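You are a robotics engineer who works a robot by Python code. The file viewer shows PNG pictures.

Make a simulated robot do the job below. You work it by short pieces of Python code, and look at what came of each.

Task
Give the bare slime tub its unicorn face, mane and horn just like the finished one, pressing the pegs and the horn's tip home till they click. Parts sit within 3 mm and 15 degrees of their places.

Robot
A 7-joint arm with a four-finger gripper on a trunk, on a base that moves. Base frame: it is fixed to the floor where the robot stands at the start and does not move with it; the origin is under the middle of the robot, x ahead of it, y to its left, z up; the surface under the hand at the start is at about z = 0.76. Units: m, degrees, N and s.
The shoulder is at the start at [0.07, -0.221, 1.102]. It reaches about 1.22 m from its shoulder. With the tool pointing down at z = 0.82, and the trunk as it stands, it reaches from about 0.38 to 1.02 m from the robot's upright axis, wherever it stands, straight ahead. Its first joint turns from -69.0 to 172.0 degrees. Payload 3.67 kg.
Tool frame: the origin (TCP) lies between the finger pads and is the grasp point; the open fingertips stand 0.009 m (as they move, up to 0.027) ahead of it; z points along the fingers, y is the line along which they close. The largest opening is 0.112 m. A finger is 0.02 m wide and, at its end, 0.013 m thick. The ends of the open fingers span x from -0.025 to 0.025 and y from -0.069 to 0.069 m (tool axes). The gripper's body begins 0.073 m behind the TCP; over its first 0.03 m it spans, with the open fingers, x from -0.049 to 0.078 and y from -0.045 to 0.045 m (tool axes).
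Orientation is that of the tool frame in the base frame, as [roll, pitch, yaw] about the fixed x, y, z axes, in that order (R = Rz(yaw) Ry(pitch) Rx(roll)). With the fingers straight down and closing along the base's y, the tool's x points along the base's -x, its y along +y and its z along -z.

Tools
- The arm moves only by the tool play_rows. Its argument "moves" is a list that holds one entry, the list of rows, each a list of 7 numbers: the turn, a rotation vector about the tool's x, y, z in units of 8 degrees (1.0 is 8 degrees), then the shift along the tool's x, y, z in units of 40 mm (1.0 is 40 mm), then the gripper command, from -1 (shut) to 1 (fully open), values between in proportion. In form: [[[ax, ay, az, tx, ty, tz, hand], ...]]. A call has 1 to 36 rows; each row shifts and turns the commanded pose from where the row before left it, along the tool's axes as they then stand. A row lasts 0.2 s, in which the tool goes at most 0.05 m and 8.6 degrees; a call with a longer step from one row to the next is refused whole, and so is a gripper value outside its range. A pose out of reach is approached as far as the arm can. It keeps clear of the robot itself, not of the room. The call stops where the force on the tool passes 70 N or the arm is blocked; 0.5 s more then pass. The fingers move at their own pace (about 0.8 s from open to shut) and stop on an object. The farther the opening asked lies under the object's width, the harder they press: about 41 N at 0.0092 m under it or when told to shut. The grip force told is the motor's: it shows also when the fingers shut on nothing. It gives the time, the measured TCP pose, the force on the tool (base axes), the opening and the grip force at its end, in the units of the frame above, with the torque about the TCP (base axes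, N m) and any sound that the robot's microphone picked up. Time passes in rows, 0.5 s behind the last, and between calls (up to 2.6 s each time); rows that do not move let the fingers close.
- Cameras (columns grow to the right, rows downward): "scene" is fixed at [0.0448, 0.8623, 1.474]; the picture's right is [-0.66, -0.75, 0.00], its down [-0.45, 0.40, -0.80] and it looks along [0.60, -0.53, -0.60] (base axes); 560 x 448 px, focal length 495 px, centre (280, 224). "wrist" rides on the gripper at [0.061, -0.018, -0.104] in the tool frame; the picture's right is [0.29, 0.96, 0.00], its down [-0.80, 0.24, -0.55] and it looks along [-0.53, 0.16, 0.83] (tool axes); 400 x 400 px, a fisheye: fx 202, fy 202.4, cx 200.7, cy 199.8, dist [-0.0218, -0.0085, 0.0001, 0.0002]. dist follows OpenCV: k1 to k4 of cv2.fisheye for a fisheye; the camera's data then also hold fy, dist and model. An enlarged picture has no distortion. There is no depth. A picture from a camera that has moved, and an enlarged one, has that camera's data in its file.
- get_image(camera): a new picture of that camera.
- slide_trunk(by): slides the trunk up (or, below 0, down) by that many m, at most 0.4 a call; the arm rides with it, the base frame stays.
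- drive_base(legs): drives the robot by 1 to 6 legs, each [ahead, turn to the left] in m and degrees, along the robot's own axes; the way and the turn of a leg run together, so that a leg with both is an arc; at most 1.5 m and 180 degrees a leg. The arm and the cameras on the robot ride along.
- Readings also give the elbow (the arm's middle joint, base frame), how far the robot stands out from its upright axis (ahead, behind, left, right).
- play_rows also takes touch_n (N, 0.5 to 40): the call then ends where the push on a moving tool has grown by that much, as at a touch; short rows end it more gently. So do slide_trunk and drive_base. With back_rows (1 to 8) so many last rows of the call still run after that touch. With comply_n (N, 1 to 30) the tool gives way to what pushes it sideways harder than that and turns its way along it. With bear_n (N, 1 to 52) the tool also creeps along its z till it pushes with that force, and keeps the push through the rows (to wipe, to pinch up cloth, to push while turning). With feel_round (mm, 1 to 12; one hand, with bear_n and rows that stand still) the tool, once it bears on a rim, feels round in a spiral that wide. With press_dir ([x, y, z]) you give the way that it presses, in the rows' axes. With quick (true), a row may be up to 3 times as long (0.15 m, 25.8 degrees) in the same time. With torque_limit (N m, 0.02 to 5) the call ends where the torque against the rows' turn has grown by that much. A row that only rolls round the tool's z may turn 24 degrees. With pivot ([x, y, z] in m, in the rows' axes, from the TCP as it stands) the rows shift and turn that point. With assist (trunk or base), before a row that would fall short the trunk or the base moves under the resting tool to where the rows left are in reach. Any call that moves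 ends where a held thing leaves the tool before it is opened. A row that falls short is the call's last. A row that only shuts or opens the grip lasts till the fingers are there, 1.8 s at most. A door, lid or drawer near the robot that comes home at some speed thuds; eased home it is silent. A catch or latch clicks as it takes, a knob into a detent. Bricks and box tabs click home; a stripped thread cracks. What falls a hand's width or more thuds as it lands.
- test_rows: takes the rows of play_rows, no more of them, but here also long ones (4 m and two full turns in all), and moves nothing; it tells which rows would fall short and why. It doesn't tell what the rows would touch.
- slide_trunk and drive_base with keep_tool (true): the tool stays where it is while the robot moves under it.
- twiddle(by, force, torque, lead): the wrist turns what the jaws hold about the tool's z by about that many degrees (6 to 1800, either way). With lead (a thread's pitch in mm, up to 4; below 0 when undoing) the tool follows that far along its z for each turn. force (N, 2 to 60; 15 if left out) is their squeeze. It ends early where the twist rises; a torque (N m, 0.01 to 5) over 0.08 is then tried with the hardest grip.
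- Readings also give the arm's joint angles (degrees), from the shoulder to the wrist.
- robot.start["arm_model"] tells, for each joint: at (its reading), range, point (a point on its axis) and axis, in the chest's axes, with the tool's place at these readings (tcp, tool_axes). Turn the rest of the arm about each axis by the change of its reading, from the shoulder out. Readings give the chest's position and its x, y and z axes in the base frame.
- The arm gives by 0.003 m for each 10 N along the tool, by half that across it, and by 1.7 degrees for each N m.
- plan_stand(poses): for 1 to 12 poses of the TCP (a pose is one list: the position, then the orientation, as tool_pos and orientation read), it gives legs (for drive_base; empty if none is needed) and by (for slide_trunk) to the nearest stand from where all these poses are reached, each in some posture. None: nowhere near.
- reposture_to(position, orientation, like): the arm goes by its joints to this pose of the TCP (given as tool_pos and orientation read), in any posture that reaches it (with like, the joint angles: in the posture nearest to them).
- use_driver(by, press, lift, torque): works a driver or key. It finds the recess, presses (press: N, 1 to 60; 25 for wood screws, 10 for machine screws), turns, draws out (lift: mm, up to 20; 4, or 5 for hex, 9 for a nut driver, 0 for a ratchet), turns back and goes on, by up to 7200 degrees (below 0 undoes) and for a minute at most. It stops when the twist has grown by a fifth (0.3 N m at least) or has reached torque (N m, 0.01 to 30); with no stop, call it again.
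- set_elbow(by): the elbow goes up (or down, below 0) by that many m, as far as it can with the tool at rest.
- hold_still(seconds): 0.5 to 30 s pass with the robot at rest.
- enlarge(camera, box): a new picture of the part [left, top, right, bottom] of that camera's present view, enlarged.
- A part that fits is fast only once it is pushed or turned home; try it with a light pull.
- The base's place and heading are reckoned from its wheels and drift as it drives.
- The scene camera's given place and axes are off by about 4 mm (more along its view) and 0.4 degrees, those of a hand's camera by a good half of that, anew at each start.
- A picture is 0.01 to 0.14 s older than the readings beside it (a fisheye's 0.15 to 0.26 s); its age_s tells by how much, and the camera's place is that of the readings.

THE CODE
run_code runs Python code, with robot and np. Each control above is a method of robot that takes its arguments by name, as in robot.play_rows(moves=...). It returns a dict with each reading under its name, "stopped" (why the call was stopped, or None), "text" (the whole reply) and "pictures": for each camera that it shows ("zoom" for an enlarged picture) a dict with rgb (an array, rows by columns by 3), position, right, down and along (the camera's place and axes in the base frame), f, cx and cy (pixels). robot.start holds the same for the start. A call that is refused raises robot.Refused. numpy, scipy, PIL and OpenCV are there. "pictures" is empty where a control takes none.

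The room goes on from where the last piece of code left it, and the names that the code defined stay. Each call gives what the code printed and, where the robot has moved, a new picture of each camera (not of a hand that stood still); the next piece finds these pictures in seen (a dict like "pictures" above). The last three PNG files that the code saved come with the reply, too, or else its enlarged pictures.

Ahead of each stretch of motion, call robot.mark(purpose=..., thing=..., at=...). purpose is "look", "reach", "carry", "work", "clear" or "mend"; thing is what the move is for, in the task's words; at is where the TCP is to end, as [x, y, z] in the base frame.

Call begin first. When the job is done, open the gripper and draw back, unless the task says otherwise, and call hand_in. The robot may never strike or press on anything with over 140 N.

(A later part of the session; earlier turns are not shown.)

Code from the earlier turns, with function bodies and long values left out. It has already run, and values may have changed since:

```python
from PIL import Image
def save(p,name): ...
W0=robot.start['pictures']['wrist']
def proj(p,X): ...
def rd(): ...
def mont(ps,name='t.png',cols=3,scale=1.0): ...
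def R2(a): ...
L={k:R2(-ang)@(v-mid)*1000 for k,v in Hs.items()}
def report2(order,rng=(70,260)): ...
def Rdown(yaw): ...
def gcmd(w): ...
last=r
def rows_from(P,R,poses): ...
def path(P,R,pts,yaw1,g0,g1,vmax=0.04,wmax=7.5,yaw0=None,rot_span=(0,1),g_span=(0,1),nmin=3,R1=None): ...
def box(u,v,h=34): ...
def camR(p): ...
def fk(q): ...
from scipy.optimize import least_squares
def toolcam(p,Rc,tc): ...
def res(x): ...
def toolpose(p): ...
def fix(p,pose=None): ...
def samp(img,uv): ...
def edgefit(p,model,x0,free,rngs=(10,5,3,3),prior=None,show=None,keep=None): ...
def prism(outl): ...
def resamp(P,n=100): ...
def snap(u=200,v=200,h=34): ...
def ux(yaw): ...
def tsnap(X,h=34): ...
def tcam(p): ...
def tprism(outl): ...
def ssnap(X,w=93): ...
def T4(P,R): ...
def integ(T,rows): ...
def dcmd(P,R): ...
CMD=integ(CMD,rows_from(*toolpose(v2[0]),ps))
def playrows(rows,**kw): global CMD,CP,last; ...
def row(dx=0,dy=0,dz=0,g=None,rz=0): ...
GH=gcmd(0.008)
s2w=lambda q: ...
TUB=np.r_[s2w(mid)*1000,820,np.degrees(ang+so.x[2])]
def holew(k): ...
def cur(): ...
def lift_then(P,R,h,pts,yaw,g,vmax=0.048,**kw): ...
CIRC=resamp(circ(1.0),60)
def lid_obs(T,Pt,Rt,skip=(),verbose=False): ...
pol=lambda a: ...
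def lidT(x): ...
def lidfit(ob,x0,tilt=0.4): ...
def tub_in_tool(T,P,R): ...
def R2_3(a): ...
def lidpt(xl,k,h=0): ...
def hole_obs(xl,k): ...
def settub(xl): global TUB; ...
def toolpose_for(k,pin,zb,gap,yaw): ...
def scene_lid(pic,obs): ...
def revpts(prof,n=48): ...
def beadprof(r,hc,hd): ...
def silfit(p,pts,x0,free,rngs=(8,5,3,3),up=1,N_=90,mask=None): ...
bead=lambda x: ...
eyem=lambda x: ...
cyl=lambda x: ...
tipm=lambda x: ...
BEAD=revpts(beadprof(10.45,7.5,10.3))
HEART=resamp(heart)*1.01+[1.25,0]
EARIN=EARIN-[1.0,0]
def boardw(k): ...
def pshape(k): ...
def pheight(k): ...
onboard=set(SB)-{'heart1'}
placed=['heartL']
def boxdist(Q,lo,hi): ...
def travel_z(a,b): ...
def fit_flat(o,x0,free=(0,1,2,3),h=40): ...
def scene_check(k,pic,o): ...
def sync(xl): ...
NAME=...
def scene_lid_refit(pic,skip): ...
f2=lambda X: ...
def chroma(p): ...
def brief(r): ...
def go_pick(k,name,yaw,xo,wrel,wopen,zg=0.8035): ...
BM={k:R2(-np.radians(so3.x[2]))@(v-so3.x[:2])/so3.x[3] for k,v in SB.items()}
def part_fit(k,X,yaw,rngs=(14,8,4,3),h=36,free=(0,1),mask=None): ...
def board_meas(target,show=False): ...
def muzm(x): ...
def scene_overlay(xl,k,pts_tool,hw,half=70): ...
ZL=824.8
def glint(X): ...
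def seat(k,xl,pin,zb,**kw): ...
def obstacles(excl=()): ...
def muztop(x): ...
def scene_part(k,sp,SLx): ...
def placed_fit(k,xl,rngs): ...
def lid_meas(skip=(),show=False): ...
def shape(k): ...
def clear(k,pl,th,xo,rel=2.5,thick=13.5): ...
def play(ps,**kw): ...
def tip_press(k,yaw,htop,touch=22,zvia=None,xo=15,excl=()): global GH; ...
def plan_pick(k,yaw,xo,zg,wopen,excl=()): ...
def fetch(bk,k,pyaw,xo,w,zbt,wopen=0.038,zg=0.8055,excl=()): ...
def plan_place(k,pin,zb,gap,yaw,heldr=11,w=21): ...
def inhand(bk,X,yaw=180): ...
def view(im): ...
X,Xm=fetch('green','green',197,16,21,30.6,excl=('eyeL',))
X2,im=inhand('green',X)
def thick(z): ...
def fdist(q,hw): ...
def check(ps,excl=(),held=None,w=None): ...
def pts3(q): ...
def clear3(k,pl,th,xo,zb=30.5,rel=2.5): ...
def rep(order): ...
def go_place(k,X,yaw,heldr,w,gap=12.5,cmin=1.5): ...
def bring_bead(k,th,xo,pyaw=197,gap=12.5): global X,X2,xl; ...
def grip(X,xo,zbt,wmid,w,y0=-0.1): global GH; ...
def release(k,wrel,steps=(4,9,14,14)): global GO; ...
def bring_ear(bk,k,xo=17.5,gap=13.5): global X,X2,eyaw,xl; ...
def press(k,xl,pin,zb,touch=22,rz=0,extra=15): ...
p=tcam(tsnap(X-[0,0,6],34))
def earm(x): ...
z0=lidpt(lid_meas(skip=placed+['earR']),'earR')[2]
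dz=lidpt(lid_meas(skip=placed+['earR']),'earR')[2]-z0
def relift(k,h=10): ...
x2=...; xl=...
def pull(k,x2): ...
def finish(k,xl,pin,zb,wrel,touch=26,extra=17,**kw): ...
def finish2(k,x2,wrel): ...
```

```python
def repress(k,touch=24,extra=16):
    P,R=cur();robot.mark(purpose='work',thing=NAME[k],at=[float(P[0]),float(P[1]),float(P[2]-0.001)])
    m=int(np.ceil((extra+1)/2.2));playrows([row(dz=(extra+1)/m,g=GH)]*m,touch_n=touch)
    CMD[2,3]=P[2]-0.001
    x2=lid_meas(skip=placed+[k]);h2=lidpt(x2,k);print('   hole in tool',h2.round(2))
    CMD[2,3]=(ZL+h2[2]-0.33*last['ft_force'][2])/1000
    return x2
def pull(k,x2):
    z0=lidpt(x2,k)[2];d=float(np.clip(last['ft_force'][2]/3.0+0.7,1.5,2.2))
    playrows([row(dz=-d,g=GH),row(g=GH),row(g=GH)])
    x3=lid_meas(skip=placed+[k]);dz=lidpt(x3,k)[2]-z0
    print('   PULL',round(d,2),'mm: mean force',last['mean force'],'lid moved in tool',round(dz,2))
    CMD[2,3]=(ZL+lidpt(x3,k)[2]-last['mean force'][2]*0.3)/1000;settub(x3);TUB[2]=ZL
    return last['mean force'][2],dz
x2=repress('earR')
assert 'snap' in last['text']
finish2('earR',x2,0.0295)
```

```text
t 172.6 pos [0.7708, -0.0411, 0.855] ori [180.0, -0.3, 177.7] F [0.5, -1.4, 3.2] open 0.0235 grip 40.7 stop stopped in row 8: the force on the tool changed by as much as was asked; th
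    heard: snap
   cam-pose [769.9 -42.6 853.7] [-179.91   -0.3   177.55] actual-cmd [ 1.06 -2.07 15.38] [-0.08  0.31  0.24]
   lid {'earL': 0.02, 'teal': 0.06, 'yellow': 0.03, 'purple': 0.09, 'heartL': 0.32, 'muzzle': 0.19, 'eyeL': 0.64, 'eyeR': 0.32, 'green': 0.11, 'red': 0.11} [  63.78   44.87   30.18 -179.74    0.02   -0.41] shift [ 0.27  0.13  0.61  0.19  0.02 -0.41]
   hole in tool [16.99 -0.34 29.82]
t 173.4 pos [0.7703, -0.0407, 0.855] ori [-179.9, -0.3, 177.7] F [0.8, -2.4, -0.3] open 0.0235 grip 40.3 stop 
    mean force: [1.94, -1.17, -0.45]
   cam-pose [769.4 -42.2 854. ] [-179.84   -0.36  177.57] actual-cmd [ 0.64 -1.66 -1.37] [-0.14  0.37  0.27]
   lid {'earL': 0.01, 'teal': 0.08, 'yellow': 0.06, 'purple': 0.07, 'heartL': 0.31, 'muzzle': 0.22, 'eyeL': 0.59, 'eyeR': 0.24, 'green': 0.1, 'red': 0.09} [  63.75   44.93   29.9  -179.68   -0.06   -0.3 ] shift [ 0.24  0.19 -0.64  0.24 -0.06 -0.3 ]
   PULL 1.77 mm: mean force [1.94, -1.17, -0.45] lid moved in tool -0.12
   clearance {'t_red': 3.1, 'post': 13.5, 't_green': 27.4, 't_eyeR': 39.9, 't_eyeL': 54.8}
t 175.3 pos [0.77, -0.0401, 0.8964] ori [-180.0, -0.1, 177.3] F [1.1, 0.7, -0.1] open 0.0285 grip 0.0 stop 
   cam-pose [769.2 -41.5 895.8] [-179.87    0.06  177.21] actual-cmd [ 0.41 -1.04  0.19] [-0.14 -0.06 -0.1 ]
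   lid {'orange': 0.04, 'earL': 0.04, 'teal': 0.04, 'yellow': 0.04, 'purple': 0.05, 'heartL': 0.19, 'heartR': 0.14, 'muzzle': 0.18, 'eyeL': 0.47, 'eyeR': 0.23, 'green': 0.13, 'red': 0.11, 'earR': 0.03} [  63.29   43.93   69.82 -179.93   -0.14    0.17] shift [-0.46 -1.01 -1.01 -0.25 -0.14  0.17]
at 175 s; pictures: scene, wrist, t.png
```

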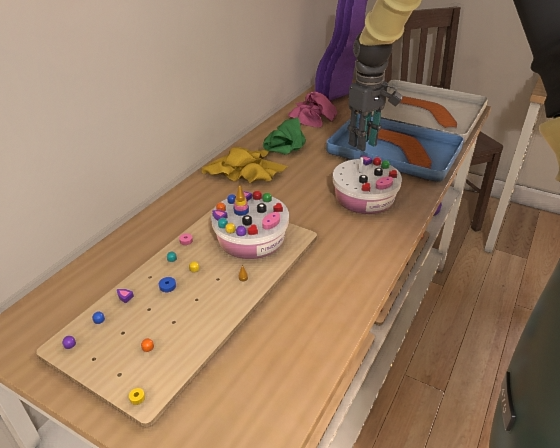

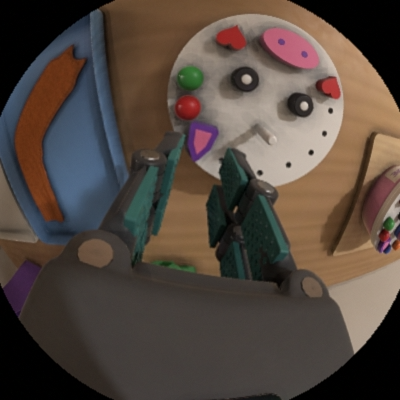

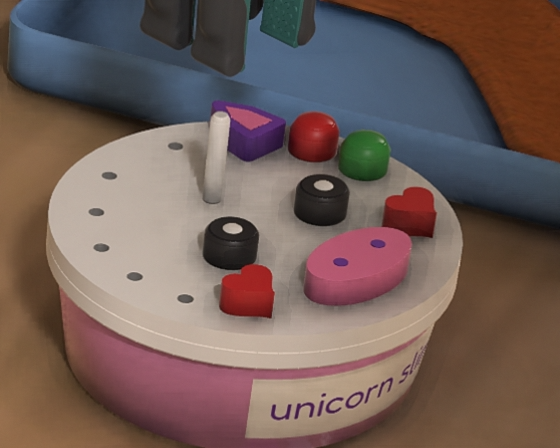

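```python
def fetch(bk,k,pyaw,xo,w,zbt,wopen=0.038,zg=0.8050,excl=()):
    ps,tgt,c=plan_pick(bk,pyaw,xo,zg,wopen,excl);assert c>2
    ps=ps[:-1]+[(tgt+[0,0,0.002],ps[-1][1],ps[-1][2]),ps[-1]]
    robot.mark(purpose='reach',thing=NAME[k],at=tgt.tolist());play(ps)
    assert 'heard' not in last['text']
    X,xb=board_meas(bk)
    assert abs(X[0]-xo)<5 and abs(X[1])<5 and 28<X[2]<40
    grip(X,xo,zbt,w/1000+0.010,w/1000)
    X,xb=board_meas(bk);Xm=lidT(xb)[:3,:3]@np.r_[BM[bk],0]+xb[:3]
    return X,Xm
def bring_bead(k,th,xo,pyaw=197,gap=12.5):
    global X,xl,X2
    X,Xm=fetch(k,k,pyaw,xo+0.3,21,31.0);onboard.discard(k)
    xl=go_place(k,X,(TUB[3]+th)%360,10.5,21,gap=gap)
    X2,im=inhand(k,X);view(im)
bring_bead('blue',238,17,pyaw=215)
```

```text
rows 23 zt 0.975 every row is in reach
   clearance {'post': 19.1, 'b_purple': 20.2, 'b_ear2': 23.6, 't_red': 28.2, 't_earR': 33.3}
t 180.9 pos [0.7697, 0.7155, 0.8048] ori [-180.0, -0.1, -145.2] F [-0.3, -0.7, -0.3] open 0.0378 grip 0.0 stop 
   cam-pose [769.7 714.2 804. ] [ 179.95   -0.23 -145.3 ] actual-cmd [ 0.08 -1.64 -1.03] [-0.09  0.22 -0.3 ]
   board ['green', 'eye1', 'heart2', 'ear2'] res 0.05 shift [-1.87  0.21 -0.86 -0.31 -0.04 -0.06]
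   target [15.8  0.7 34.3] 0.69 map [15.96  0.66 34.3 ]
   correct [-1.5  0.8  3.3]
t 181.9 pos [0.7706, 0.7167, 0.801] ori [-180.0, -0.2, -145.2] F [0.6, -0.4, 0.0] open 0.0207 grip 40.6 stop 
   cam-pose [769.9 714.9 801.9] [ 179.94   -0.23 -145.2 ] actual-cmd [-0.49 -2.46  0.18] [-0.08  0.22 -0.2 ]
   board ['eye1', 'heart2', 'ear2'] res 0.02 shift [-1.66  0.4  -1.46 -0.31 -0.03 -0.04]
   target [17.56  0.2  30.46] 0.67 map [17.66  0.04 30.46]
rows 27 zt 0.98 every row is in reach
   clearance {'t_earR': 8.7, 'post': 13.0, 'b_purple': 27.5, 'b_ear2': 32.3, 't_red': 37.6}
t 188.1 pos [0.7818, -0.0014, 0.8682] ori [180.0, 0.1, -124.9] F [0.6, 0.1, 0.2] open 0.0207 grip 40.6 stop 
   cam-pose [781.7  -3.2 867.4] [ 179.93    0.08 -124.79] actual-cmd [ 0.34 -1.61 -0.35] [0.11 0.01 0.23]
   lid {'yellow': 0.04, 'purple': 0.04, 'heartL': 0.17, 'heartR': 0.21, 'muzzle': 0.07, 'eyeL': 0.68, 'eyeR': 0.51, 'green': 0.12, 'red': 0.13, 'earR': 0.12} [  35.71   66.03   43.45 -122.11    0.12    0.01] shift [ 0.55  0.15  0.49 -0.11  0.12  0.01]
   hole in tool [17.98  0.39 43.31]
   in hand [17.55  0.06 30.46] 0.66
at 188 s; pictures: scene, wrist, t.png
```

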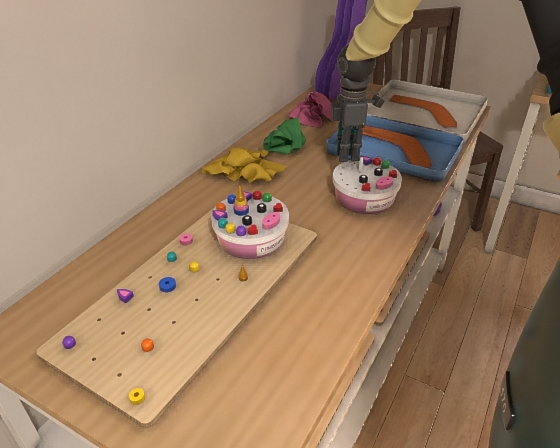

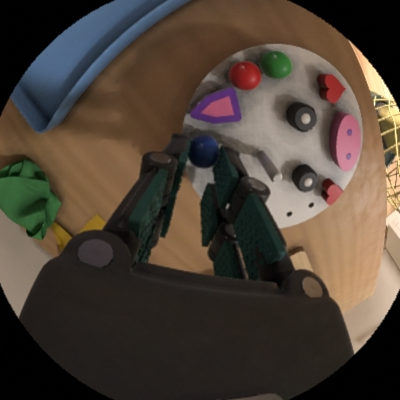

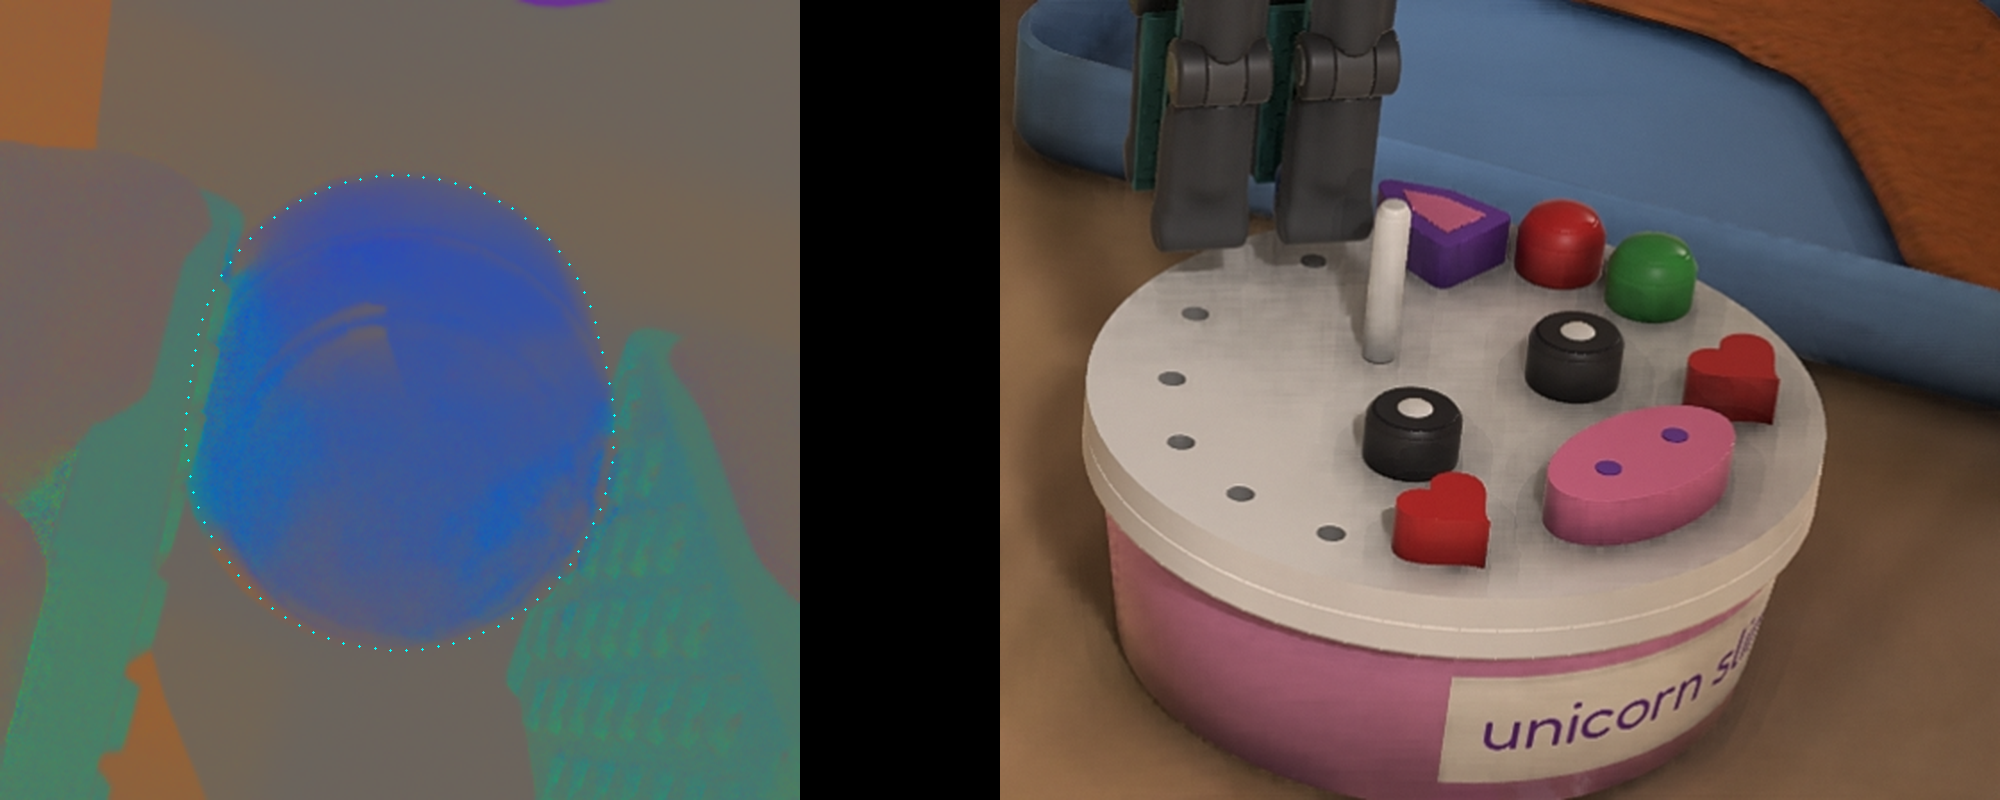

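```python
def finish(k,xl,pin,zb,wrel,touch=24,extra=17,**kw):
    global x2
    x2=press(k,xl,np.array(pin),zb,touch=touch,extra=extra,**kw)
    assert 'snap' in last['text'],'no snap'
    finish2(k,x2,wrel)
finish('blue',xl,[17.65,-0.15],30.3,0.0262)
bring_bead('purple',234,18.5,pyaw=220)
```

```text
press: shift 0.33 0.54 to home 13.0
t 190.8 pos [0.7815, -0.002, 0.8549] ori [-179.7, -0.4, -124.7] F [-0.5, -0.2, 4.9] open 0.0207 grip 40.3 stop stopped in row 11: the force on the tool changed by as much as was asked; t
    heard: snap
   cam-pose [782.2  -1.9 854.8] [-179.66   -0.46 -124.75] actual-cmd [ 1.49 -0.27 16.57] [-0.57 -0.02  0.26]
   lid {'yellow': 0.07, 'purple': 0.08, 'heartL': 0.12, 'heartR': 0.31, 'muzzle': 0.13, 'eyeL': 0.6, 'eyeR': 0.46, 'green': 0.2, 'red': 0.17, 'earR': 0.11} [  35.28   65.55   30.01 -122.07   -0.13   -0.47] shift [-0.09  0.05 -0.43  0.04 -0.13 -0.47]
   hole in tool [17.6  -0.11 30.01] went 13.3
t 191.4 pos [0.7812, -0.0023, 0.855] ori [-179.7, -0.2, -124.8] F [2.4, 1.4, -1.0] open 0.0207 grip 40.4 stop 
    mean force: [2.12, 0.47, -0.12]
   cam-pose [780.3  -3.3 854.3] [-179.67   -0.21 -124.68] actual-cmd [-0.45 -1.66 -1.12] [-0.36 -0.15  0.33]
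   lid {'yellow': 0.07, 'purple': 0.07, 'heartL': 0.12, 'heartR': 0.32, 'muzzle': 0.08, 'eyeL': 0.6, 'eyeR': 0.46, 'green': 0.17, 'red': 0.15, 'earR': 0.12} [  35.13   65.57   29.91 -121.92   -0.13   -0.22] shift [-0.24  0.07 -0.68  0.19 -0.13 -0.22]
   PULL 2.2 mm: mean force [2.12, 0.47, -0.12] lid moved in tool -0.01
   clearance {'post': 7.6, 't_earR': 11.6, 't_red': 39.7, 't_eyeR': 40.6, 't_eyeL': 50.8}
t 193.4 pos [0.7816, -0.0039, 0.8973] ori [-179.8, -0.2, -124.8] F [-0.2, 0.7, -0.5] open 0.0265 grip 0.0 stop 
   cam-pose [780.8  -2.8 896.1] [-179.8    -0.14 -124.77] actual-cmd [ 0.03 -1.25  0.25] [-0.23 -0.08  0.25]
   lid {'orange': 0.02, 'yellow': 0.03, 'purple': 0.04, 'heartL': 0.14, 'heartR': 0.22, 'muzzle': 0.07, 'eyeL': 0.52, 'eyeR': 0.33, 'green': 0.18, 'red': 0.13, 'earR': 0.09, 'blue': 0.1} [  33.67   65.44   71.12 -121.87   -0.32   -0.15] shift [-1.46 -0.13  0.09  0.05 -0.32 -0.15]
rows 24 zt 0.975 every row is in reach
   clearance {'post': 15.8, 't_blue': 28.3, 't_earR': 35.3, 'finhorn': 42.7, 't_red': 48.7}
t 198.7 pos [0.7511, 0.7826, 0.8052] ori [-179.9, 0.0, -139.9] F [0.5, -0.1, 0.1] open 0.0386 grip 0.1 stop 
   cam-pose [750.4 781.1 803.9] [-179.98    0.05 -139.96] actual-cmd [ 0.88 -1.87 -1.05] [ 0.02 -0.05  0.04]
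   board ['purple', 'blue', 'heart2'] res 0.1 shift [-1.15  1.77 -0.09 -0.03 -0.01 -0.03]
   target [17.42  1.3  35.2 ] 0.78 map [17.51  1.25 35.2 ]
   correct [-1.38  1.4   4.2 ]
t 199.7 pos [0.7496, 0.7846, 0.8003] ori [-180.0, 0.1, -140.0] F [0.1, -0.6, 0.2] open 0.0211 grip 40.7 stop 
   cam-pose [749.2 784.  799.8] [-179.98   -0.08 -139.92] actual-cmd [-0.49 -0.87 -0.99] [-0.07  0.05  0.08]
   board ['blue', 'heart2'] res 0.02 shift [-0.7   1.46 -1.43 -0.07 -0.04 -0.05]
   target [19.14  0.04 29.51] 0.68 map [19.45 -0.32 29.51]
rows 27 zt 0.98 every row is in reach
   clearance {'t_heartL': 3.2, 't_eyeL': 8.1, 't_muzzle': 37.3, 'post': 46.4, 'finhorn': 50.1}
t 205.5 pos [0.6987, 0.086, 0.8683] ori [-179.9, -0.3, -129.0] F [-0.3, 1.0, 0.7] open 0.0211 grip 40.9 stop 
   cam-pose [699.   84.9 868.9] [-179.92   -0.28 -129.1 ] actual-cmd [-0.2  -2.24  2.06] [-0.27  0.11 -0.  ]
   lid {'orange': 0.06, 'earL': 0.02, 'muzzle': 0.16, 'eyeL': 0.07, 'eyeR': 0.26, 'earR': 0.16, 'blue': 0.27} [  56.86  -57.45   44.75 -126.14   -0.22    0.09] shift [-0.31 -1.12  2.73 -0.14 -0.22  0.09]
   hole in tool [18.97 -0.98 44.59]
   in hand [19.14 -0.03 29.51] 0.76
at 206 s; pictures: scene, wrist, t.png
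```

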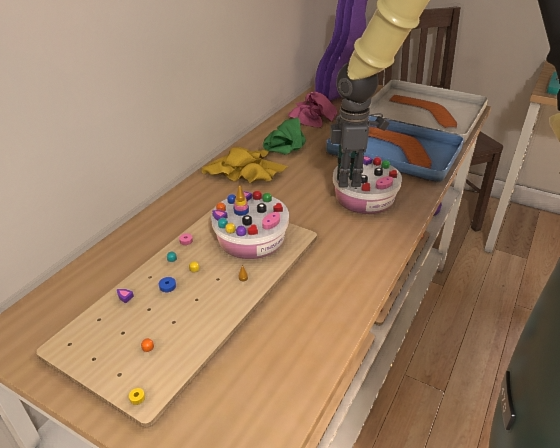

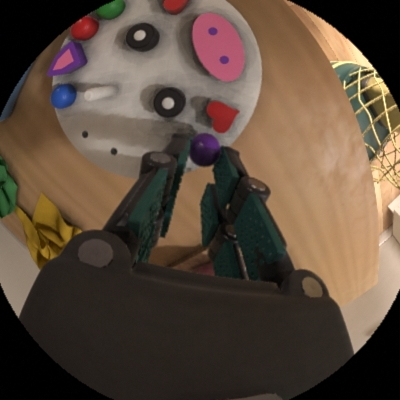

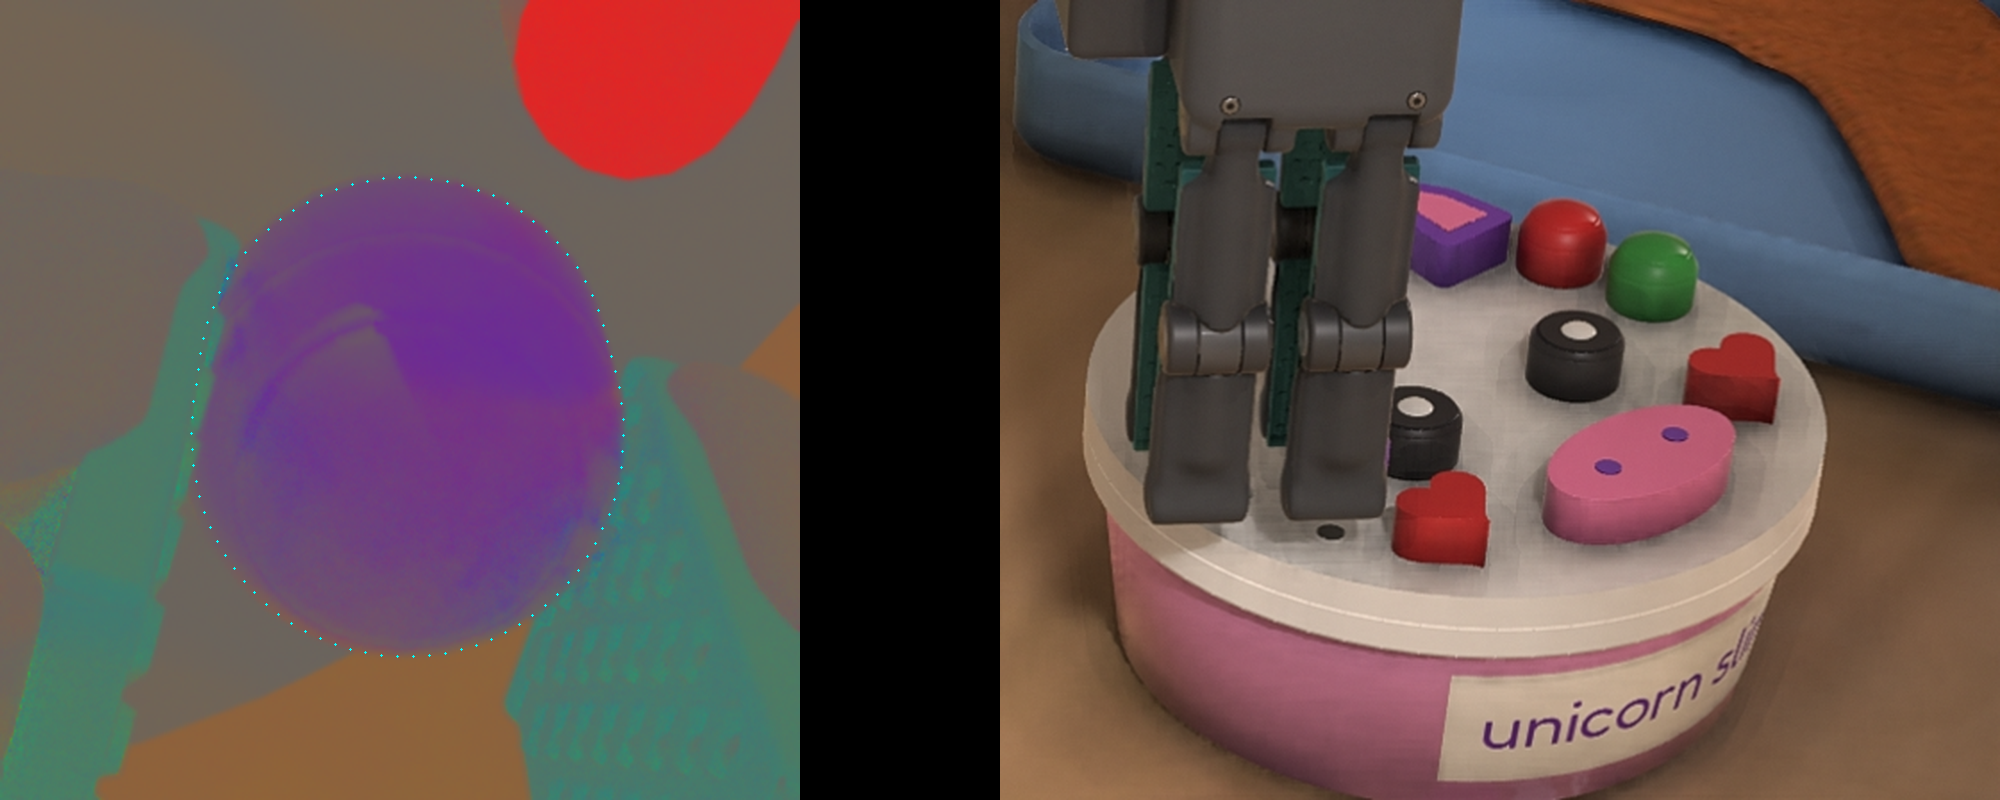

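```python
def placed_fit(k,xl,rngs):
    X=lidpt(xl,k);yaw=xl[3]
    p=tcam(tsnap(X-[0,0,8],34 if k=='muzzle' else 26));pc=chroma(p)
    if k.startswith('eye'): h=12.8;x,e,fr,im=edgefit(p,tprism(CIRC),[X[0],X[1],X[2]-h,0,4.0],[0,1],rngs=rngs)
    elif k.startswith('heart'): h=12.2;x,e,fr,im=edgefit(p,tprism(HEART),[X[0],X[1],X[2]-h,yaw,1],[0,1,3],rngs=rngs);fr+=0.15
    elif k.startswith('ear'): h=12.2;x,e,fr,im=edgefit(pc,tprism(EARIN),[X[0],X[1],X[2]-h,yaw,1],[0,1,3],rngs=rngs)
    elif k=='muzzle': h=12.2;x,e,fr,im=edgefit(pc,muzm,[X[0],X[1],X[2]-h,yaw,0.992,0,3,11],[0,1,3],rngs=rngs)
    else: h=7;x,e,fr,im=silfit(pc,lambda x:BEAD,X,[0,1],rngs=rngs,up=-1);x=x-[0,0,h]
    return p,proj(p,x[:3]/1000),h,fr,im
xl=lid_meas(skip=placed+['purple'])
finish('purple',xl,[19.2,-0.15],29.7,0.0262)
bring_bead('yellow',199,17,pyaw=197)
```

```text
lid {'orange': 0.07, 'earL': 0.03, 'muzzle': 0.1, 'eyeL': 0.04, 'eyeR': 0.05, 'earR': 0.09, 'blue': 0.26} [  56.86  -57.43   44.88 -126.13   -0.11    0.  ] shift [-0.31 -1.1   2.86 -0.13 -0.11  0.  ]
   press: shift -0.24 -0.82 to home 15.1
t 208.1 pos [0.7007, 0.0853, 0.8528] ori [-179.8, -0.4, -129.0] F [1.3, -0.3, 5.3] open 0.0211 grip 41.1 stop stopped in row 11: the force on the tool changed by as much as was asked; t
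    heard: snap
   cam-pose [701.   86.1 853.4] [-179.79   -0.29 -129.04] actual-cmd [ 1.02 -0.74 15.82] [-0.35  0.02  0.06]
   lid {'orange': 0.05, 'earL': 0.02, 'muzzle': 0.12, 'eyeL': 0.05, 'eyeR': 0.07, 'earR': 0.1, 'blue': 0.24} [  57.49  -56.44   29.59 -125.8    -0.05   -0.04] shift [ 0.39  0.17 -0.22  0.33 -0.05 -0.04]
   hole in tool [19.27 -0.2  29.52] went 15.25
t 208.8 pos [0.7005, 0.0852, 0.8529] ori [-179.9, -0.1, -129.0] F [1.2, -0.9, -1.2] open 0.0211 grip 40.7 stop 
    mean force: [1.5, -0.8, -0.62]
   cam-pose [700.   84.9 852.9] [-179.86   -0.03 -129.11] actual-cmd [-0.01 -1.92 -1.84] [-0.11 -0.09 -0.01]
   lid {'orange': 0.11, 'earL': 0.03, 'muzzle': 0.08, 'eyeL': 0.07, 'eyeR': 0.06, 'earR': 0.15, 'blue': 0.25} [  57.54  -56.46   29.52 -125.82   -0.08    0.22] shift [ 0.45  0.16 -0.45  0.32 -0.08  0.22]
   PULL 2.2 mm: mean force [1.5, -0.8, -0.62] lid moved in tool 0.07
   clearance {'t_eyeL': 6.9, 't_heartL': 7.7, 'post': 42.1, 't_muzzle': 43.3, 't_eyeR': 59.4}
t 210.7 pos [0.6999, 0.0855, 0.8966] ori [-180.0, 0.0, -129.0] F [-0.4, 0.0, -0.2] open 0.0263 grip 0.1 stop 
   cam-pose [698.7  84.5 894.8] [ 179.97   -0.05 -128.98] actual-cmd [-1.3  -2.31 -0.82] [-0.02  0.06  0.12]
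   lid {'orange': 0.04, 'earL': 0.02, 'muzzle': 0.18, 'eyeL': 0.11, 'eyeR': 0.06, 'earR': 0.09, 'blue': 0.31, 'purple': 0.11} [  57.71  -57.03   69.13 -125.79   -0.12    0.28] shift [ 0.17 -0.58 -1.65  0.03 -0.12  0.28]
rows 16 zt 0.975 every row is in reach
   clearance {'b_teal': 16.6, 'b_bring': 19.2, 't_purple': 28.0, 'fin': 29.0, 'b_pring': 29.8}
t 214.4 pos [0.7709, 0.4987, 0.804] ori [-179.8, 0.1, -163.1] F [-0.5, 0.5, -0.3] open 0.0375 grip 0.1 stop 
   cam-pose [772.  496.6 805. ] [-179.7     0.06 -163.09] actual-cmd [-0.33 -1.11 -0.03] [-0.27 -0.15 -0.09]
   board ['red', 'green', 'teal', 'yellow', 'eye1', 'ear1', 'muzzle'] res 0.11 shift [-1.27 -0.28 -0.34 -0.24 -0.13 -0.01]
   target [15.23 -0.58 35.19] 0.81 map [15.24 -0.51 35.19]
   correct [-2.07 -0.48  4.19]
t 215.5 pos [0.7752, 0.4982, 0.8014] ori [-179.9, 0.1, -163.1] F [0.1, 1.7, 1.1] open 0.0212 grip 40.9 stop 
   cam-pose [774.5 497.  799.6] [-179.83   -0.   -163.14] actual-cmd [ 0.1  -0.81 -1.16] [-0.16 -0.05 -0.14]
   board ['red', 'green', 'teal', 'ear1', 'muzzle'] res 0.1 shift [-0.77  0.42 -0.49 -0.27 -0.03  0.01]
   target [17.43  0.21 30.77] 0.63 map [17.78  0.7  30.77]
rows 21 zt 0.98 every row is in reach
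   clearance {'t_purple': 3.8, 'b_teal': 9.6, 't_eyeL': 10.7, 't_heartL': 27.2, 'b_bring': 27.6}
t 220.0 pos [0.7299, 0.0786, 0.8671] ori [-179.9, -0.2, -164.2] F [0.5, 0.4, 0.2] open 0.0212 grip 40.2 stop 
   cam-pose [730.1  76.7 869.5] [-179.9    -0.16 -164.27] actual-cmd [ 0.69 -2.18  1.43] [-0.14  0.12  0.01]
   lid {'orange': 0.0, 'earR': 0.02} [  38.91  -63.78   46.45 -160.92   -0.02    0.02] shift [-1.78 -0.09  3.18  0.08 -0.02  0.02]
   hole in tool [15.57  0.09 46.44]
   in hand [17.34  0.02 30.77] 0.68
at 220 s; pictures: scene, wrist, t.png
```

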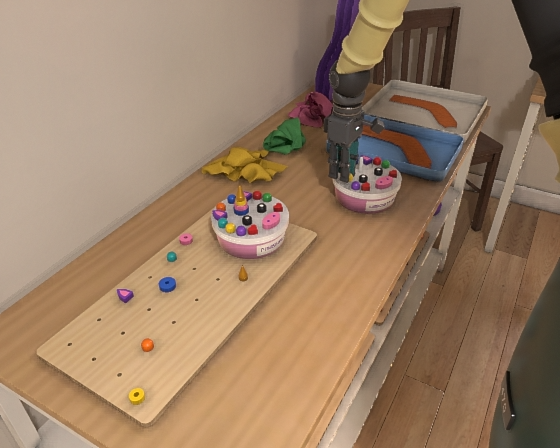

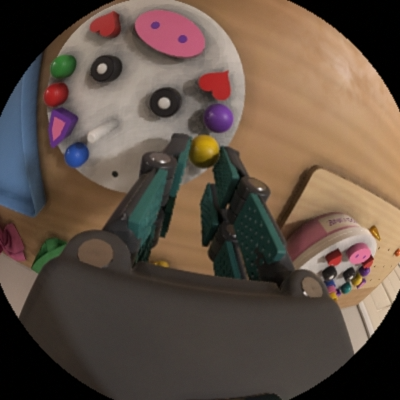

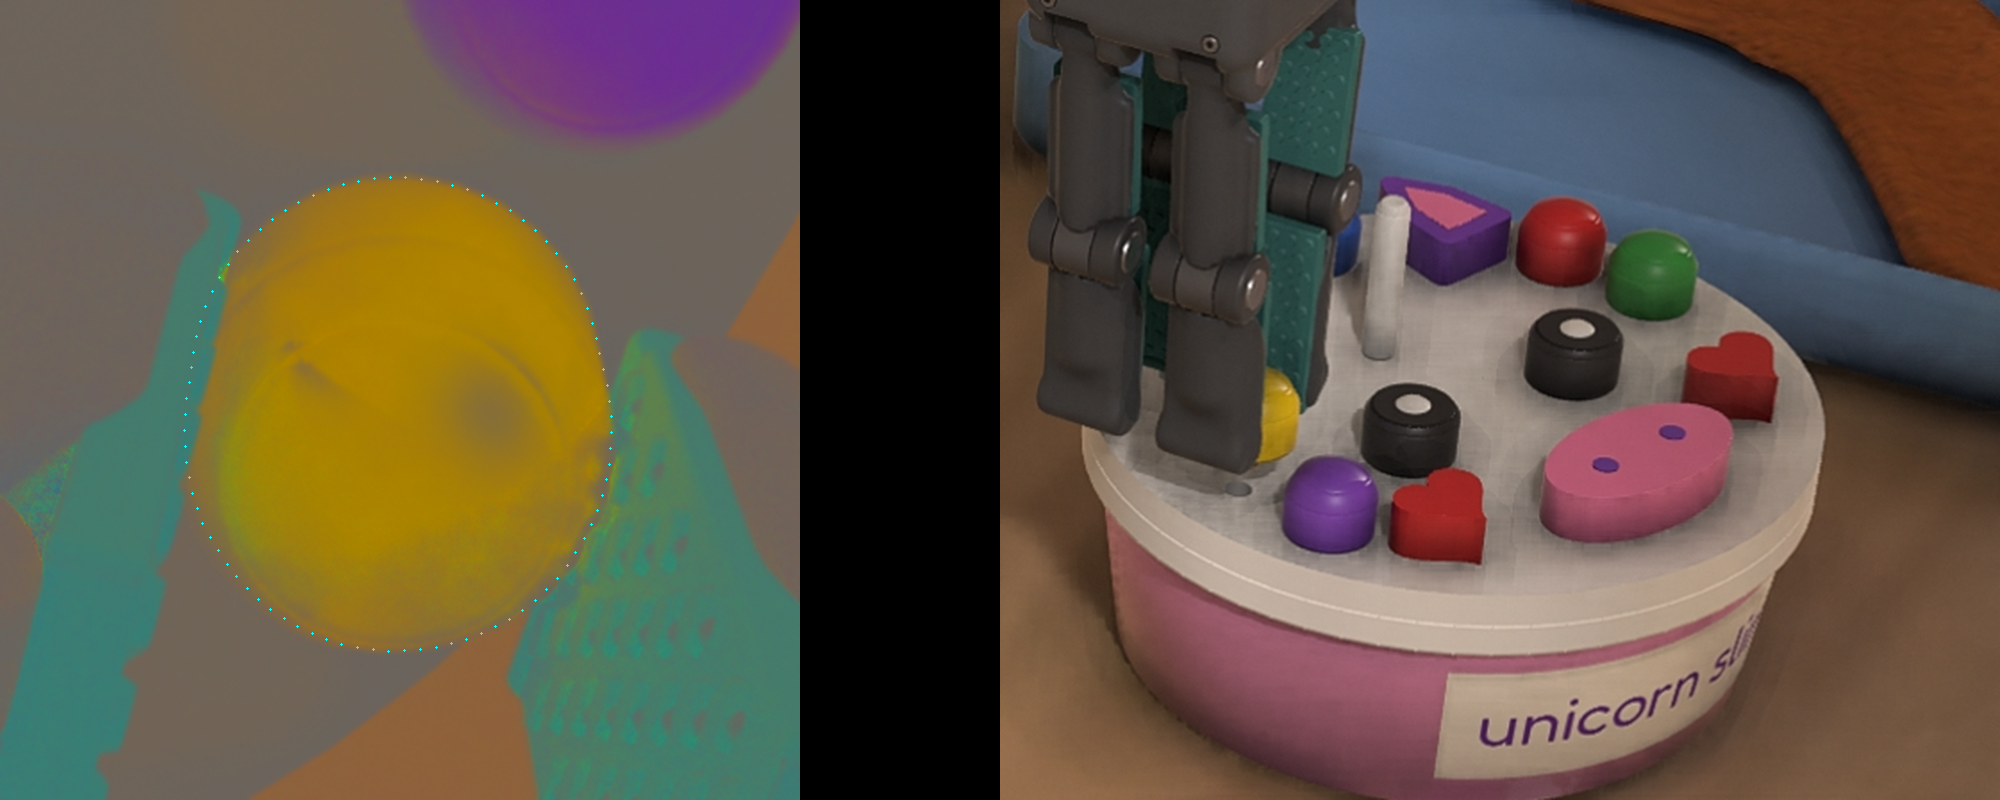

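```python
def lid_meas(skip=(),show=False,quiet=False):
    P,R=cur();x0=tub_in_tool(TUB,P,R);xl=x0.copy()
    hob,pics=lid_obs(TUB,P,R,skip=skip);hob={k:(v[0],np.array(v[1:]),0) for k,v in hob.items()}
    def fit(ob,xl):
        ob=dict(ob)
        while True:
            def f(x):
                o=[]
                for k,(p,uv,h) in ob.items():
                    X=lidpt(x,k,h)/1000;o+=list((proj(p,X)-uv)/p['f']*np.dot(X-p['position'],p['along'])*1000/(0.08 if h==0 else 0.16))
                return np.r_[o,x[4]/0.3,x[5]/0.3,(x[2]-x0[2])/2.5,(x[3]-x0[3])/1.0]
            s=least_squares(f,xl,loss='soft_l1');e=np.linalg.norm(s.fun[:-4].reshape(-1,2),axis=1)
            if e.max()<4 or len(ob)<=3: return s.x,ob,e
            ob.pop(list(ob)[int(e.argmax())])
    if len(hob)>=1: xl,ob,e=fit(hob,xl)
    for it,rngs in enumerate(((30,18,10,5,3),(14,8,4,3),(14,8,4,3),(5,3,3))):
        if it==2 and len(ob)>=6: continue
        o2=dict(hob);ims=[]
        for k in placed:
            if k not in L: continue
            uv=proj(tcam(W0),lidpt(xl,k,8)/1000)
            if not(30<uv[0]<370 and 25<uv[1]<240) or np.hypot(uv[0]-200,uv[1]-200)>188: continue
            try: p,uv,h,fr,im=placed_fit(k,xl,rngs)
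            except Exception as ex: continue
            if fr>(0.45 if it==0 else 0.6 if it<3 else 0.7): o2[k]=(p,uv,h);ims.append(im.resize((300,300)))
        if o2: xl,ob,e=fit(o2,xl)
    if show and ims: mont(ims,cols=5)
    print('   lid',len(ob),'marks, max res',round(float(max(v*(0.08 if ob[k][2]==0 else 0.16) for k,v in zip(ob,e))),2),xl.round(2),'shift',(xl-x0).round(2))
    lid_meas.n=len(ob)
    return xl
xl=lid_meas(skip=placed+['yellow'],show=True);print(lidpt(xl,'yellow'))
```

```text
lid 6 marks, max res 0.26 [  38.78  -64.04   46.65 -161.01   -0.04    0.04] shift [-1.91 -0.35  3.38 -0.01 -0.04  0.04]
[15.5316 -0.133  46.6144]
at 220 s; pictures: t.png
```

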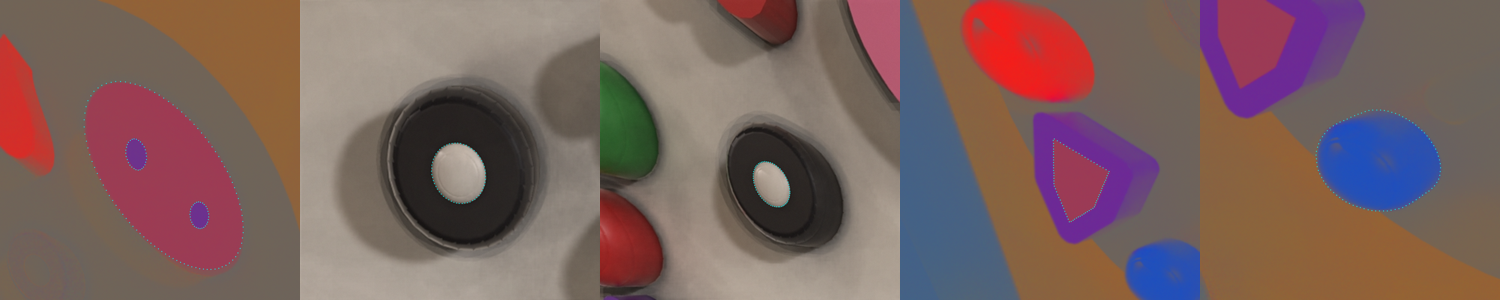

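```python
finish('yellow',xl,[17.5,-0.15],30.6,0.0262)
bring_bead('teal',168,17,pyaw=190)
```

```text
line up -1.97 0.02 6.0
t 220.8 pos [0.731, 0.0785, 0.8625] ori [-179.9, -0.2, -164.2] F [1.2, 0.2, 0.5] open 0.0212 grip 41.1 stop 
   cam-pose [731.2  78.9 862. ] [-179.9    -0.08 -164.24] actual-cmd [-0.08 -0.55 -3.94] [-0.12  0.05  0.04]
   lid 7 marks, max res 0.23 [  41.91  -64.07   39.64 -161.01    0.01    0.03] shift [ 1.17 -0.01 -1.48  0.    0.01  0.03]
   press: shift 1.17 -0.01 to home 9.1
t 223.2 pos [0.7298, 0.0781, 0.8555] ori [-179.6, 0.0, -164.2] F [0.6, -1.2, 4.2] open 0.0212 grip 41.3 stop stopped in row 9: the force on the tool changed by as much as was asked; th
    heard: snap
   cam-pose [729.6  78.4 855.5] [-179.74   -0.21 -164.14] actual-cmd [-0.58 -0.68 17.12] [-0.31  0.14  0.14]
   lid 5 marks, max res 0.25 [  40.7   -63.99   31.01 -161.1    -0.08   -0.02] shift [-0.05  0.07  0.43 -0.09 -0.08 -0.02]
   hole in tool [17.55 -0.05 30.91] went 8.76
t 223.9 pos [0.7297, 0.0781, 0.8555] ori [-179.7, -0.1, -164.2] F [1.0, 0.2, -0.3] open 0.0212 grip 40.7 stop 
    mean force: [1.16, -0.37, -1.22]
   cam-pose [729.6  78.4 855.5] [-179.81   -0.14 -164.14] actual-cmd [-0.59 -0.73 -0.94] [-0.22  0.09  0.14]
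   lid 5 marks, max res 0.28 [  40.74  -63.95   31.07 -161.1    -0.2     0.09] shift [-0.01  0.1  -0.55 -0.09 -0.2   0.09]
   PULL 2.1 mm: mean force [1.16, -0.37, -1.22] lid moved in tool -0.02
   clearance {'t_eyeL': 8.5, 't_purple': 8.8, 't_heartL': 32.6, 'post': 34.4, 't_muzzle': 52.7}
t 225.7 pos [0.7303, 0.0786, 0.896] ori [-179.7, -0.1, -164.2] F [0.3, -0.8, -0.4] open 0.0264 grip 0.1 stop 
   cam-pose [730.3  77.6 895.5] [-179.74   -0.15 -164.25] actual-cmd [ 0.11 -1.46 -1.59] [-0.29  0.07  0.03]
   lid 9 marks, max res 0.3 [  40.01  -64.38   72.67 -161.09   -0.32    0.17] shift [-0.73 -0.42  0.42  0.01 -0.32  0.17]
rows 17 zt 0.975 every row is in reach
   clearance {'b_pring': 13.3, 't_yellow': 29.5, 't_purple': 30.6, 't_eyeL': 35.7, 'b_bring': 41.2}
t 229.8 pos [0.8311, 0.513, 0.8063] ori [180.0, 0.0, -169.7] F [-0.1, 0.3, -0.6] open 0.0374 grip 0.1 stop 
   cam-pose [830.7 511.5 806.5] [-179.99   -0.01 -169.58] actual-cmd [-1.19 -2.42  1.48] [-0.01  0.01  0.42]
   board ['green', 'teal', 'yellow', 'bring', 'heart1', 'ear2'] res 0.11 shift [-1.81  2.44  0.1   0.15  0.01 -0.01]
   target [14.87  1.58 35.46] 0.74 map [14.93  1.56 35.46]
   correct [-2.43  1.68  4.46]
t 230.9 pos [0.8332, 0.5154, 0.8024] ori [179.8, 0.0, -170.2] F [0.2, -0.7, 1.1] open 0.0206 grip 40.3 stop 
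   cam-pose [832.  514.4 800.6] [-179.91   -0.   -170.27] actual-cmd [-2.   -1.63  0.03] [-0.09 -0.01 -0.27]
   board ['yellow', 'bring', 'pring', 'heart1', 'ear2'] res 0.19 shift [-1.18  0.77 -1.2  -0.43  0.15 -0.08]
   target [17.77 -0.13 29.42] 0.66 map [17.46 -0.47 29.42]
rows 22 zt 0.98 every row is in reach
   clearance {'t_yellow': 3.8, 't_eyeL': 18.4, 'b_pring': 23.0, 't_purple': 27.8, 'post': 29.4}
t 235.6 pos [0.7542, 0.062, 0.868] ori [179.9, -0.1, 165.0] F [0.2, 0.2, 0.8] open 0.0206 grip 41.0 stop 
   cam-pose [754.2  61.6 866.5] [179.97  -0.08 164.99] actual-cmd [-0.26 -1.94 -0.19] [0.05 0.07 0.16]
   lid 9 marks, max res 0.31 [ 29.49 -65.98  44.16 168.09   0.05  -0.03] shift [-0.08  1.11  2.24  0.09  0.05 -0.03]
   hole in tool [17.59  0.96 44.21]
   in hand [17.67 -0.17 29.42] 0.59
at 236 s; pictures: scene, wrist, t.png
```

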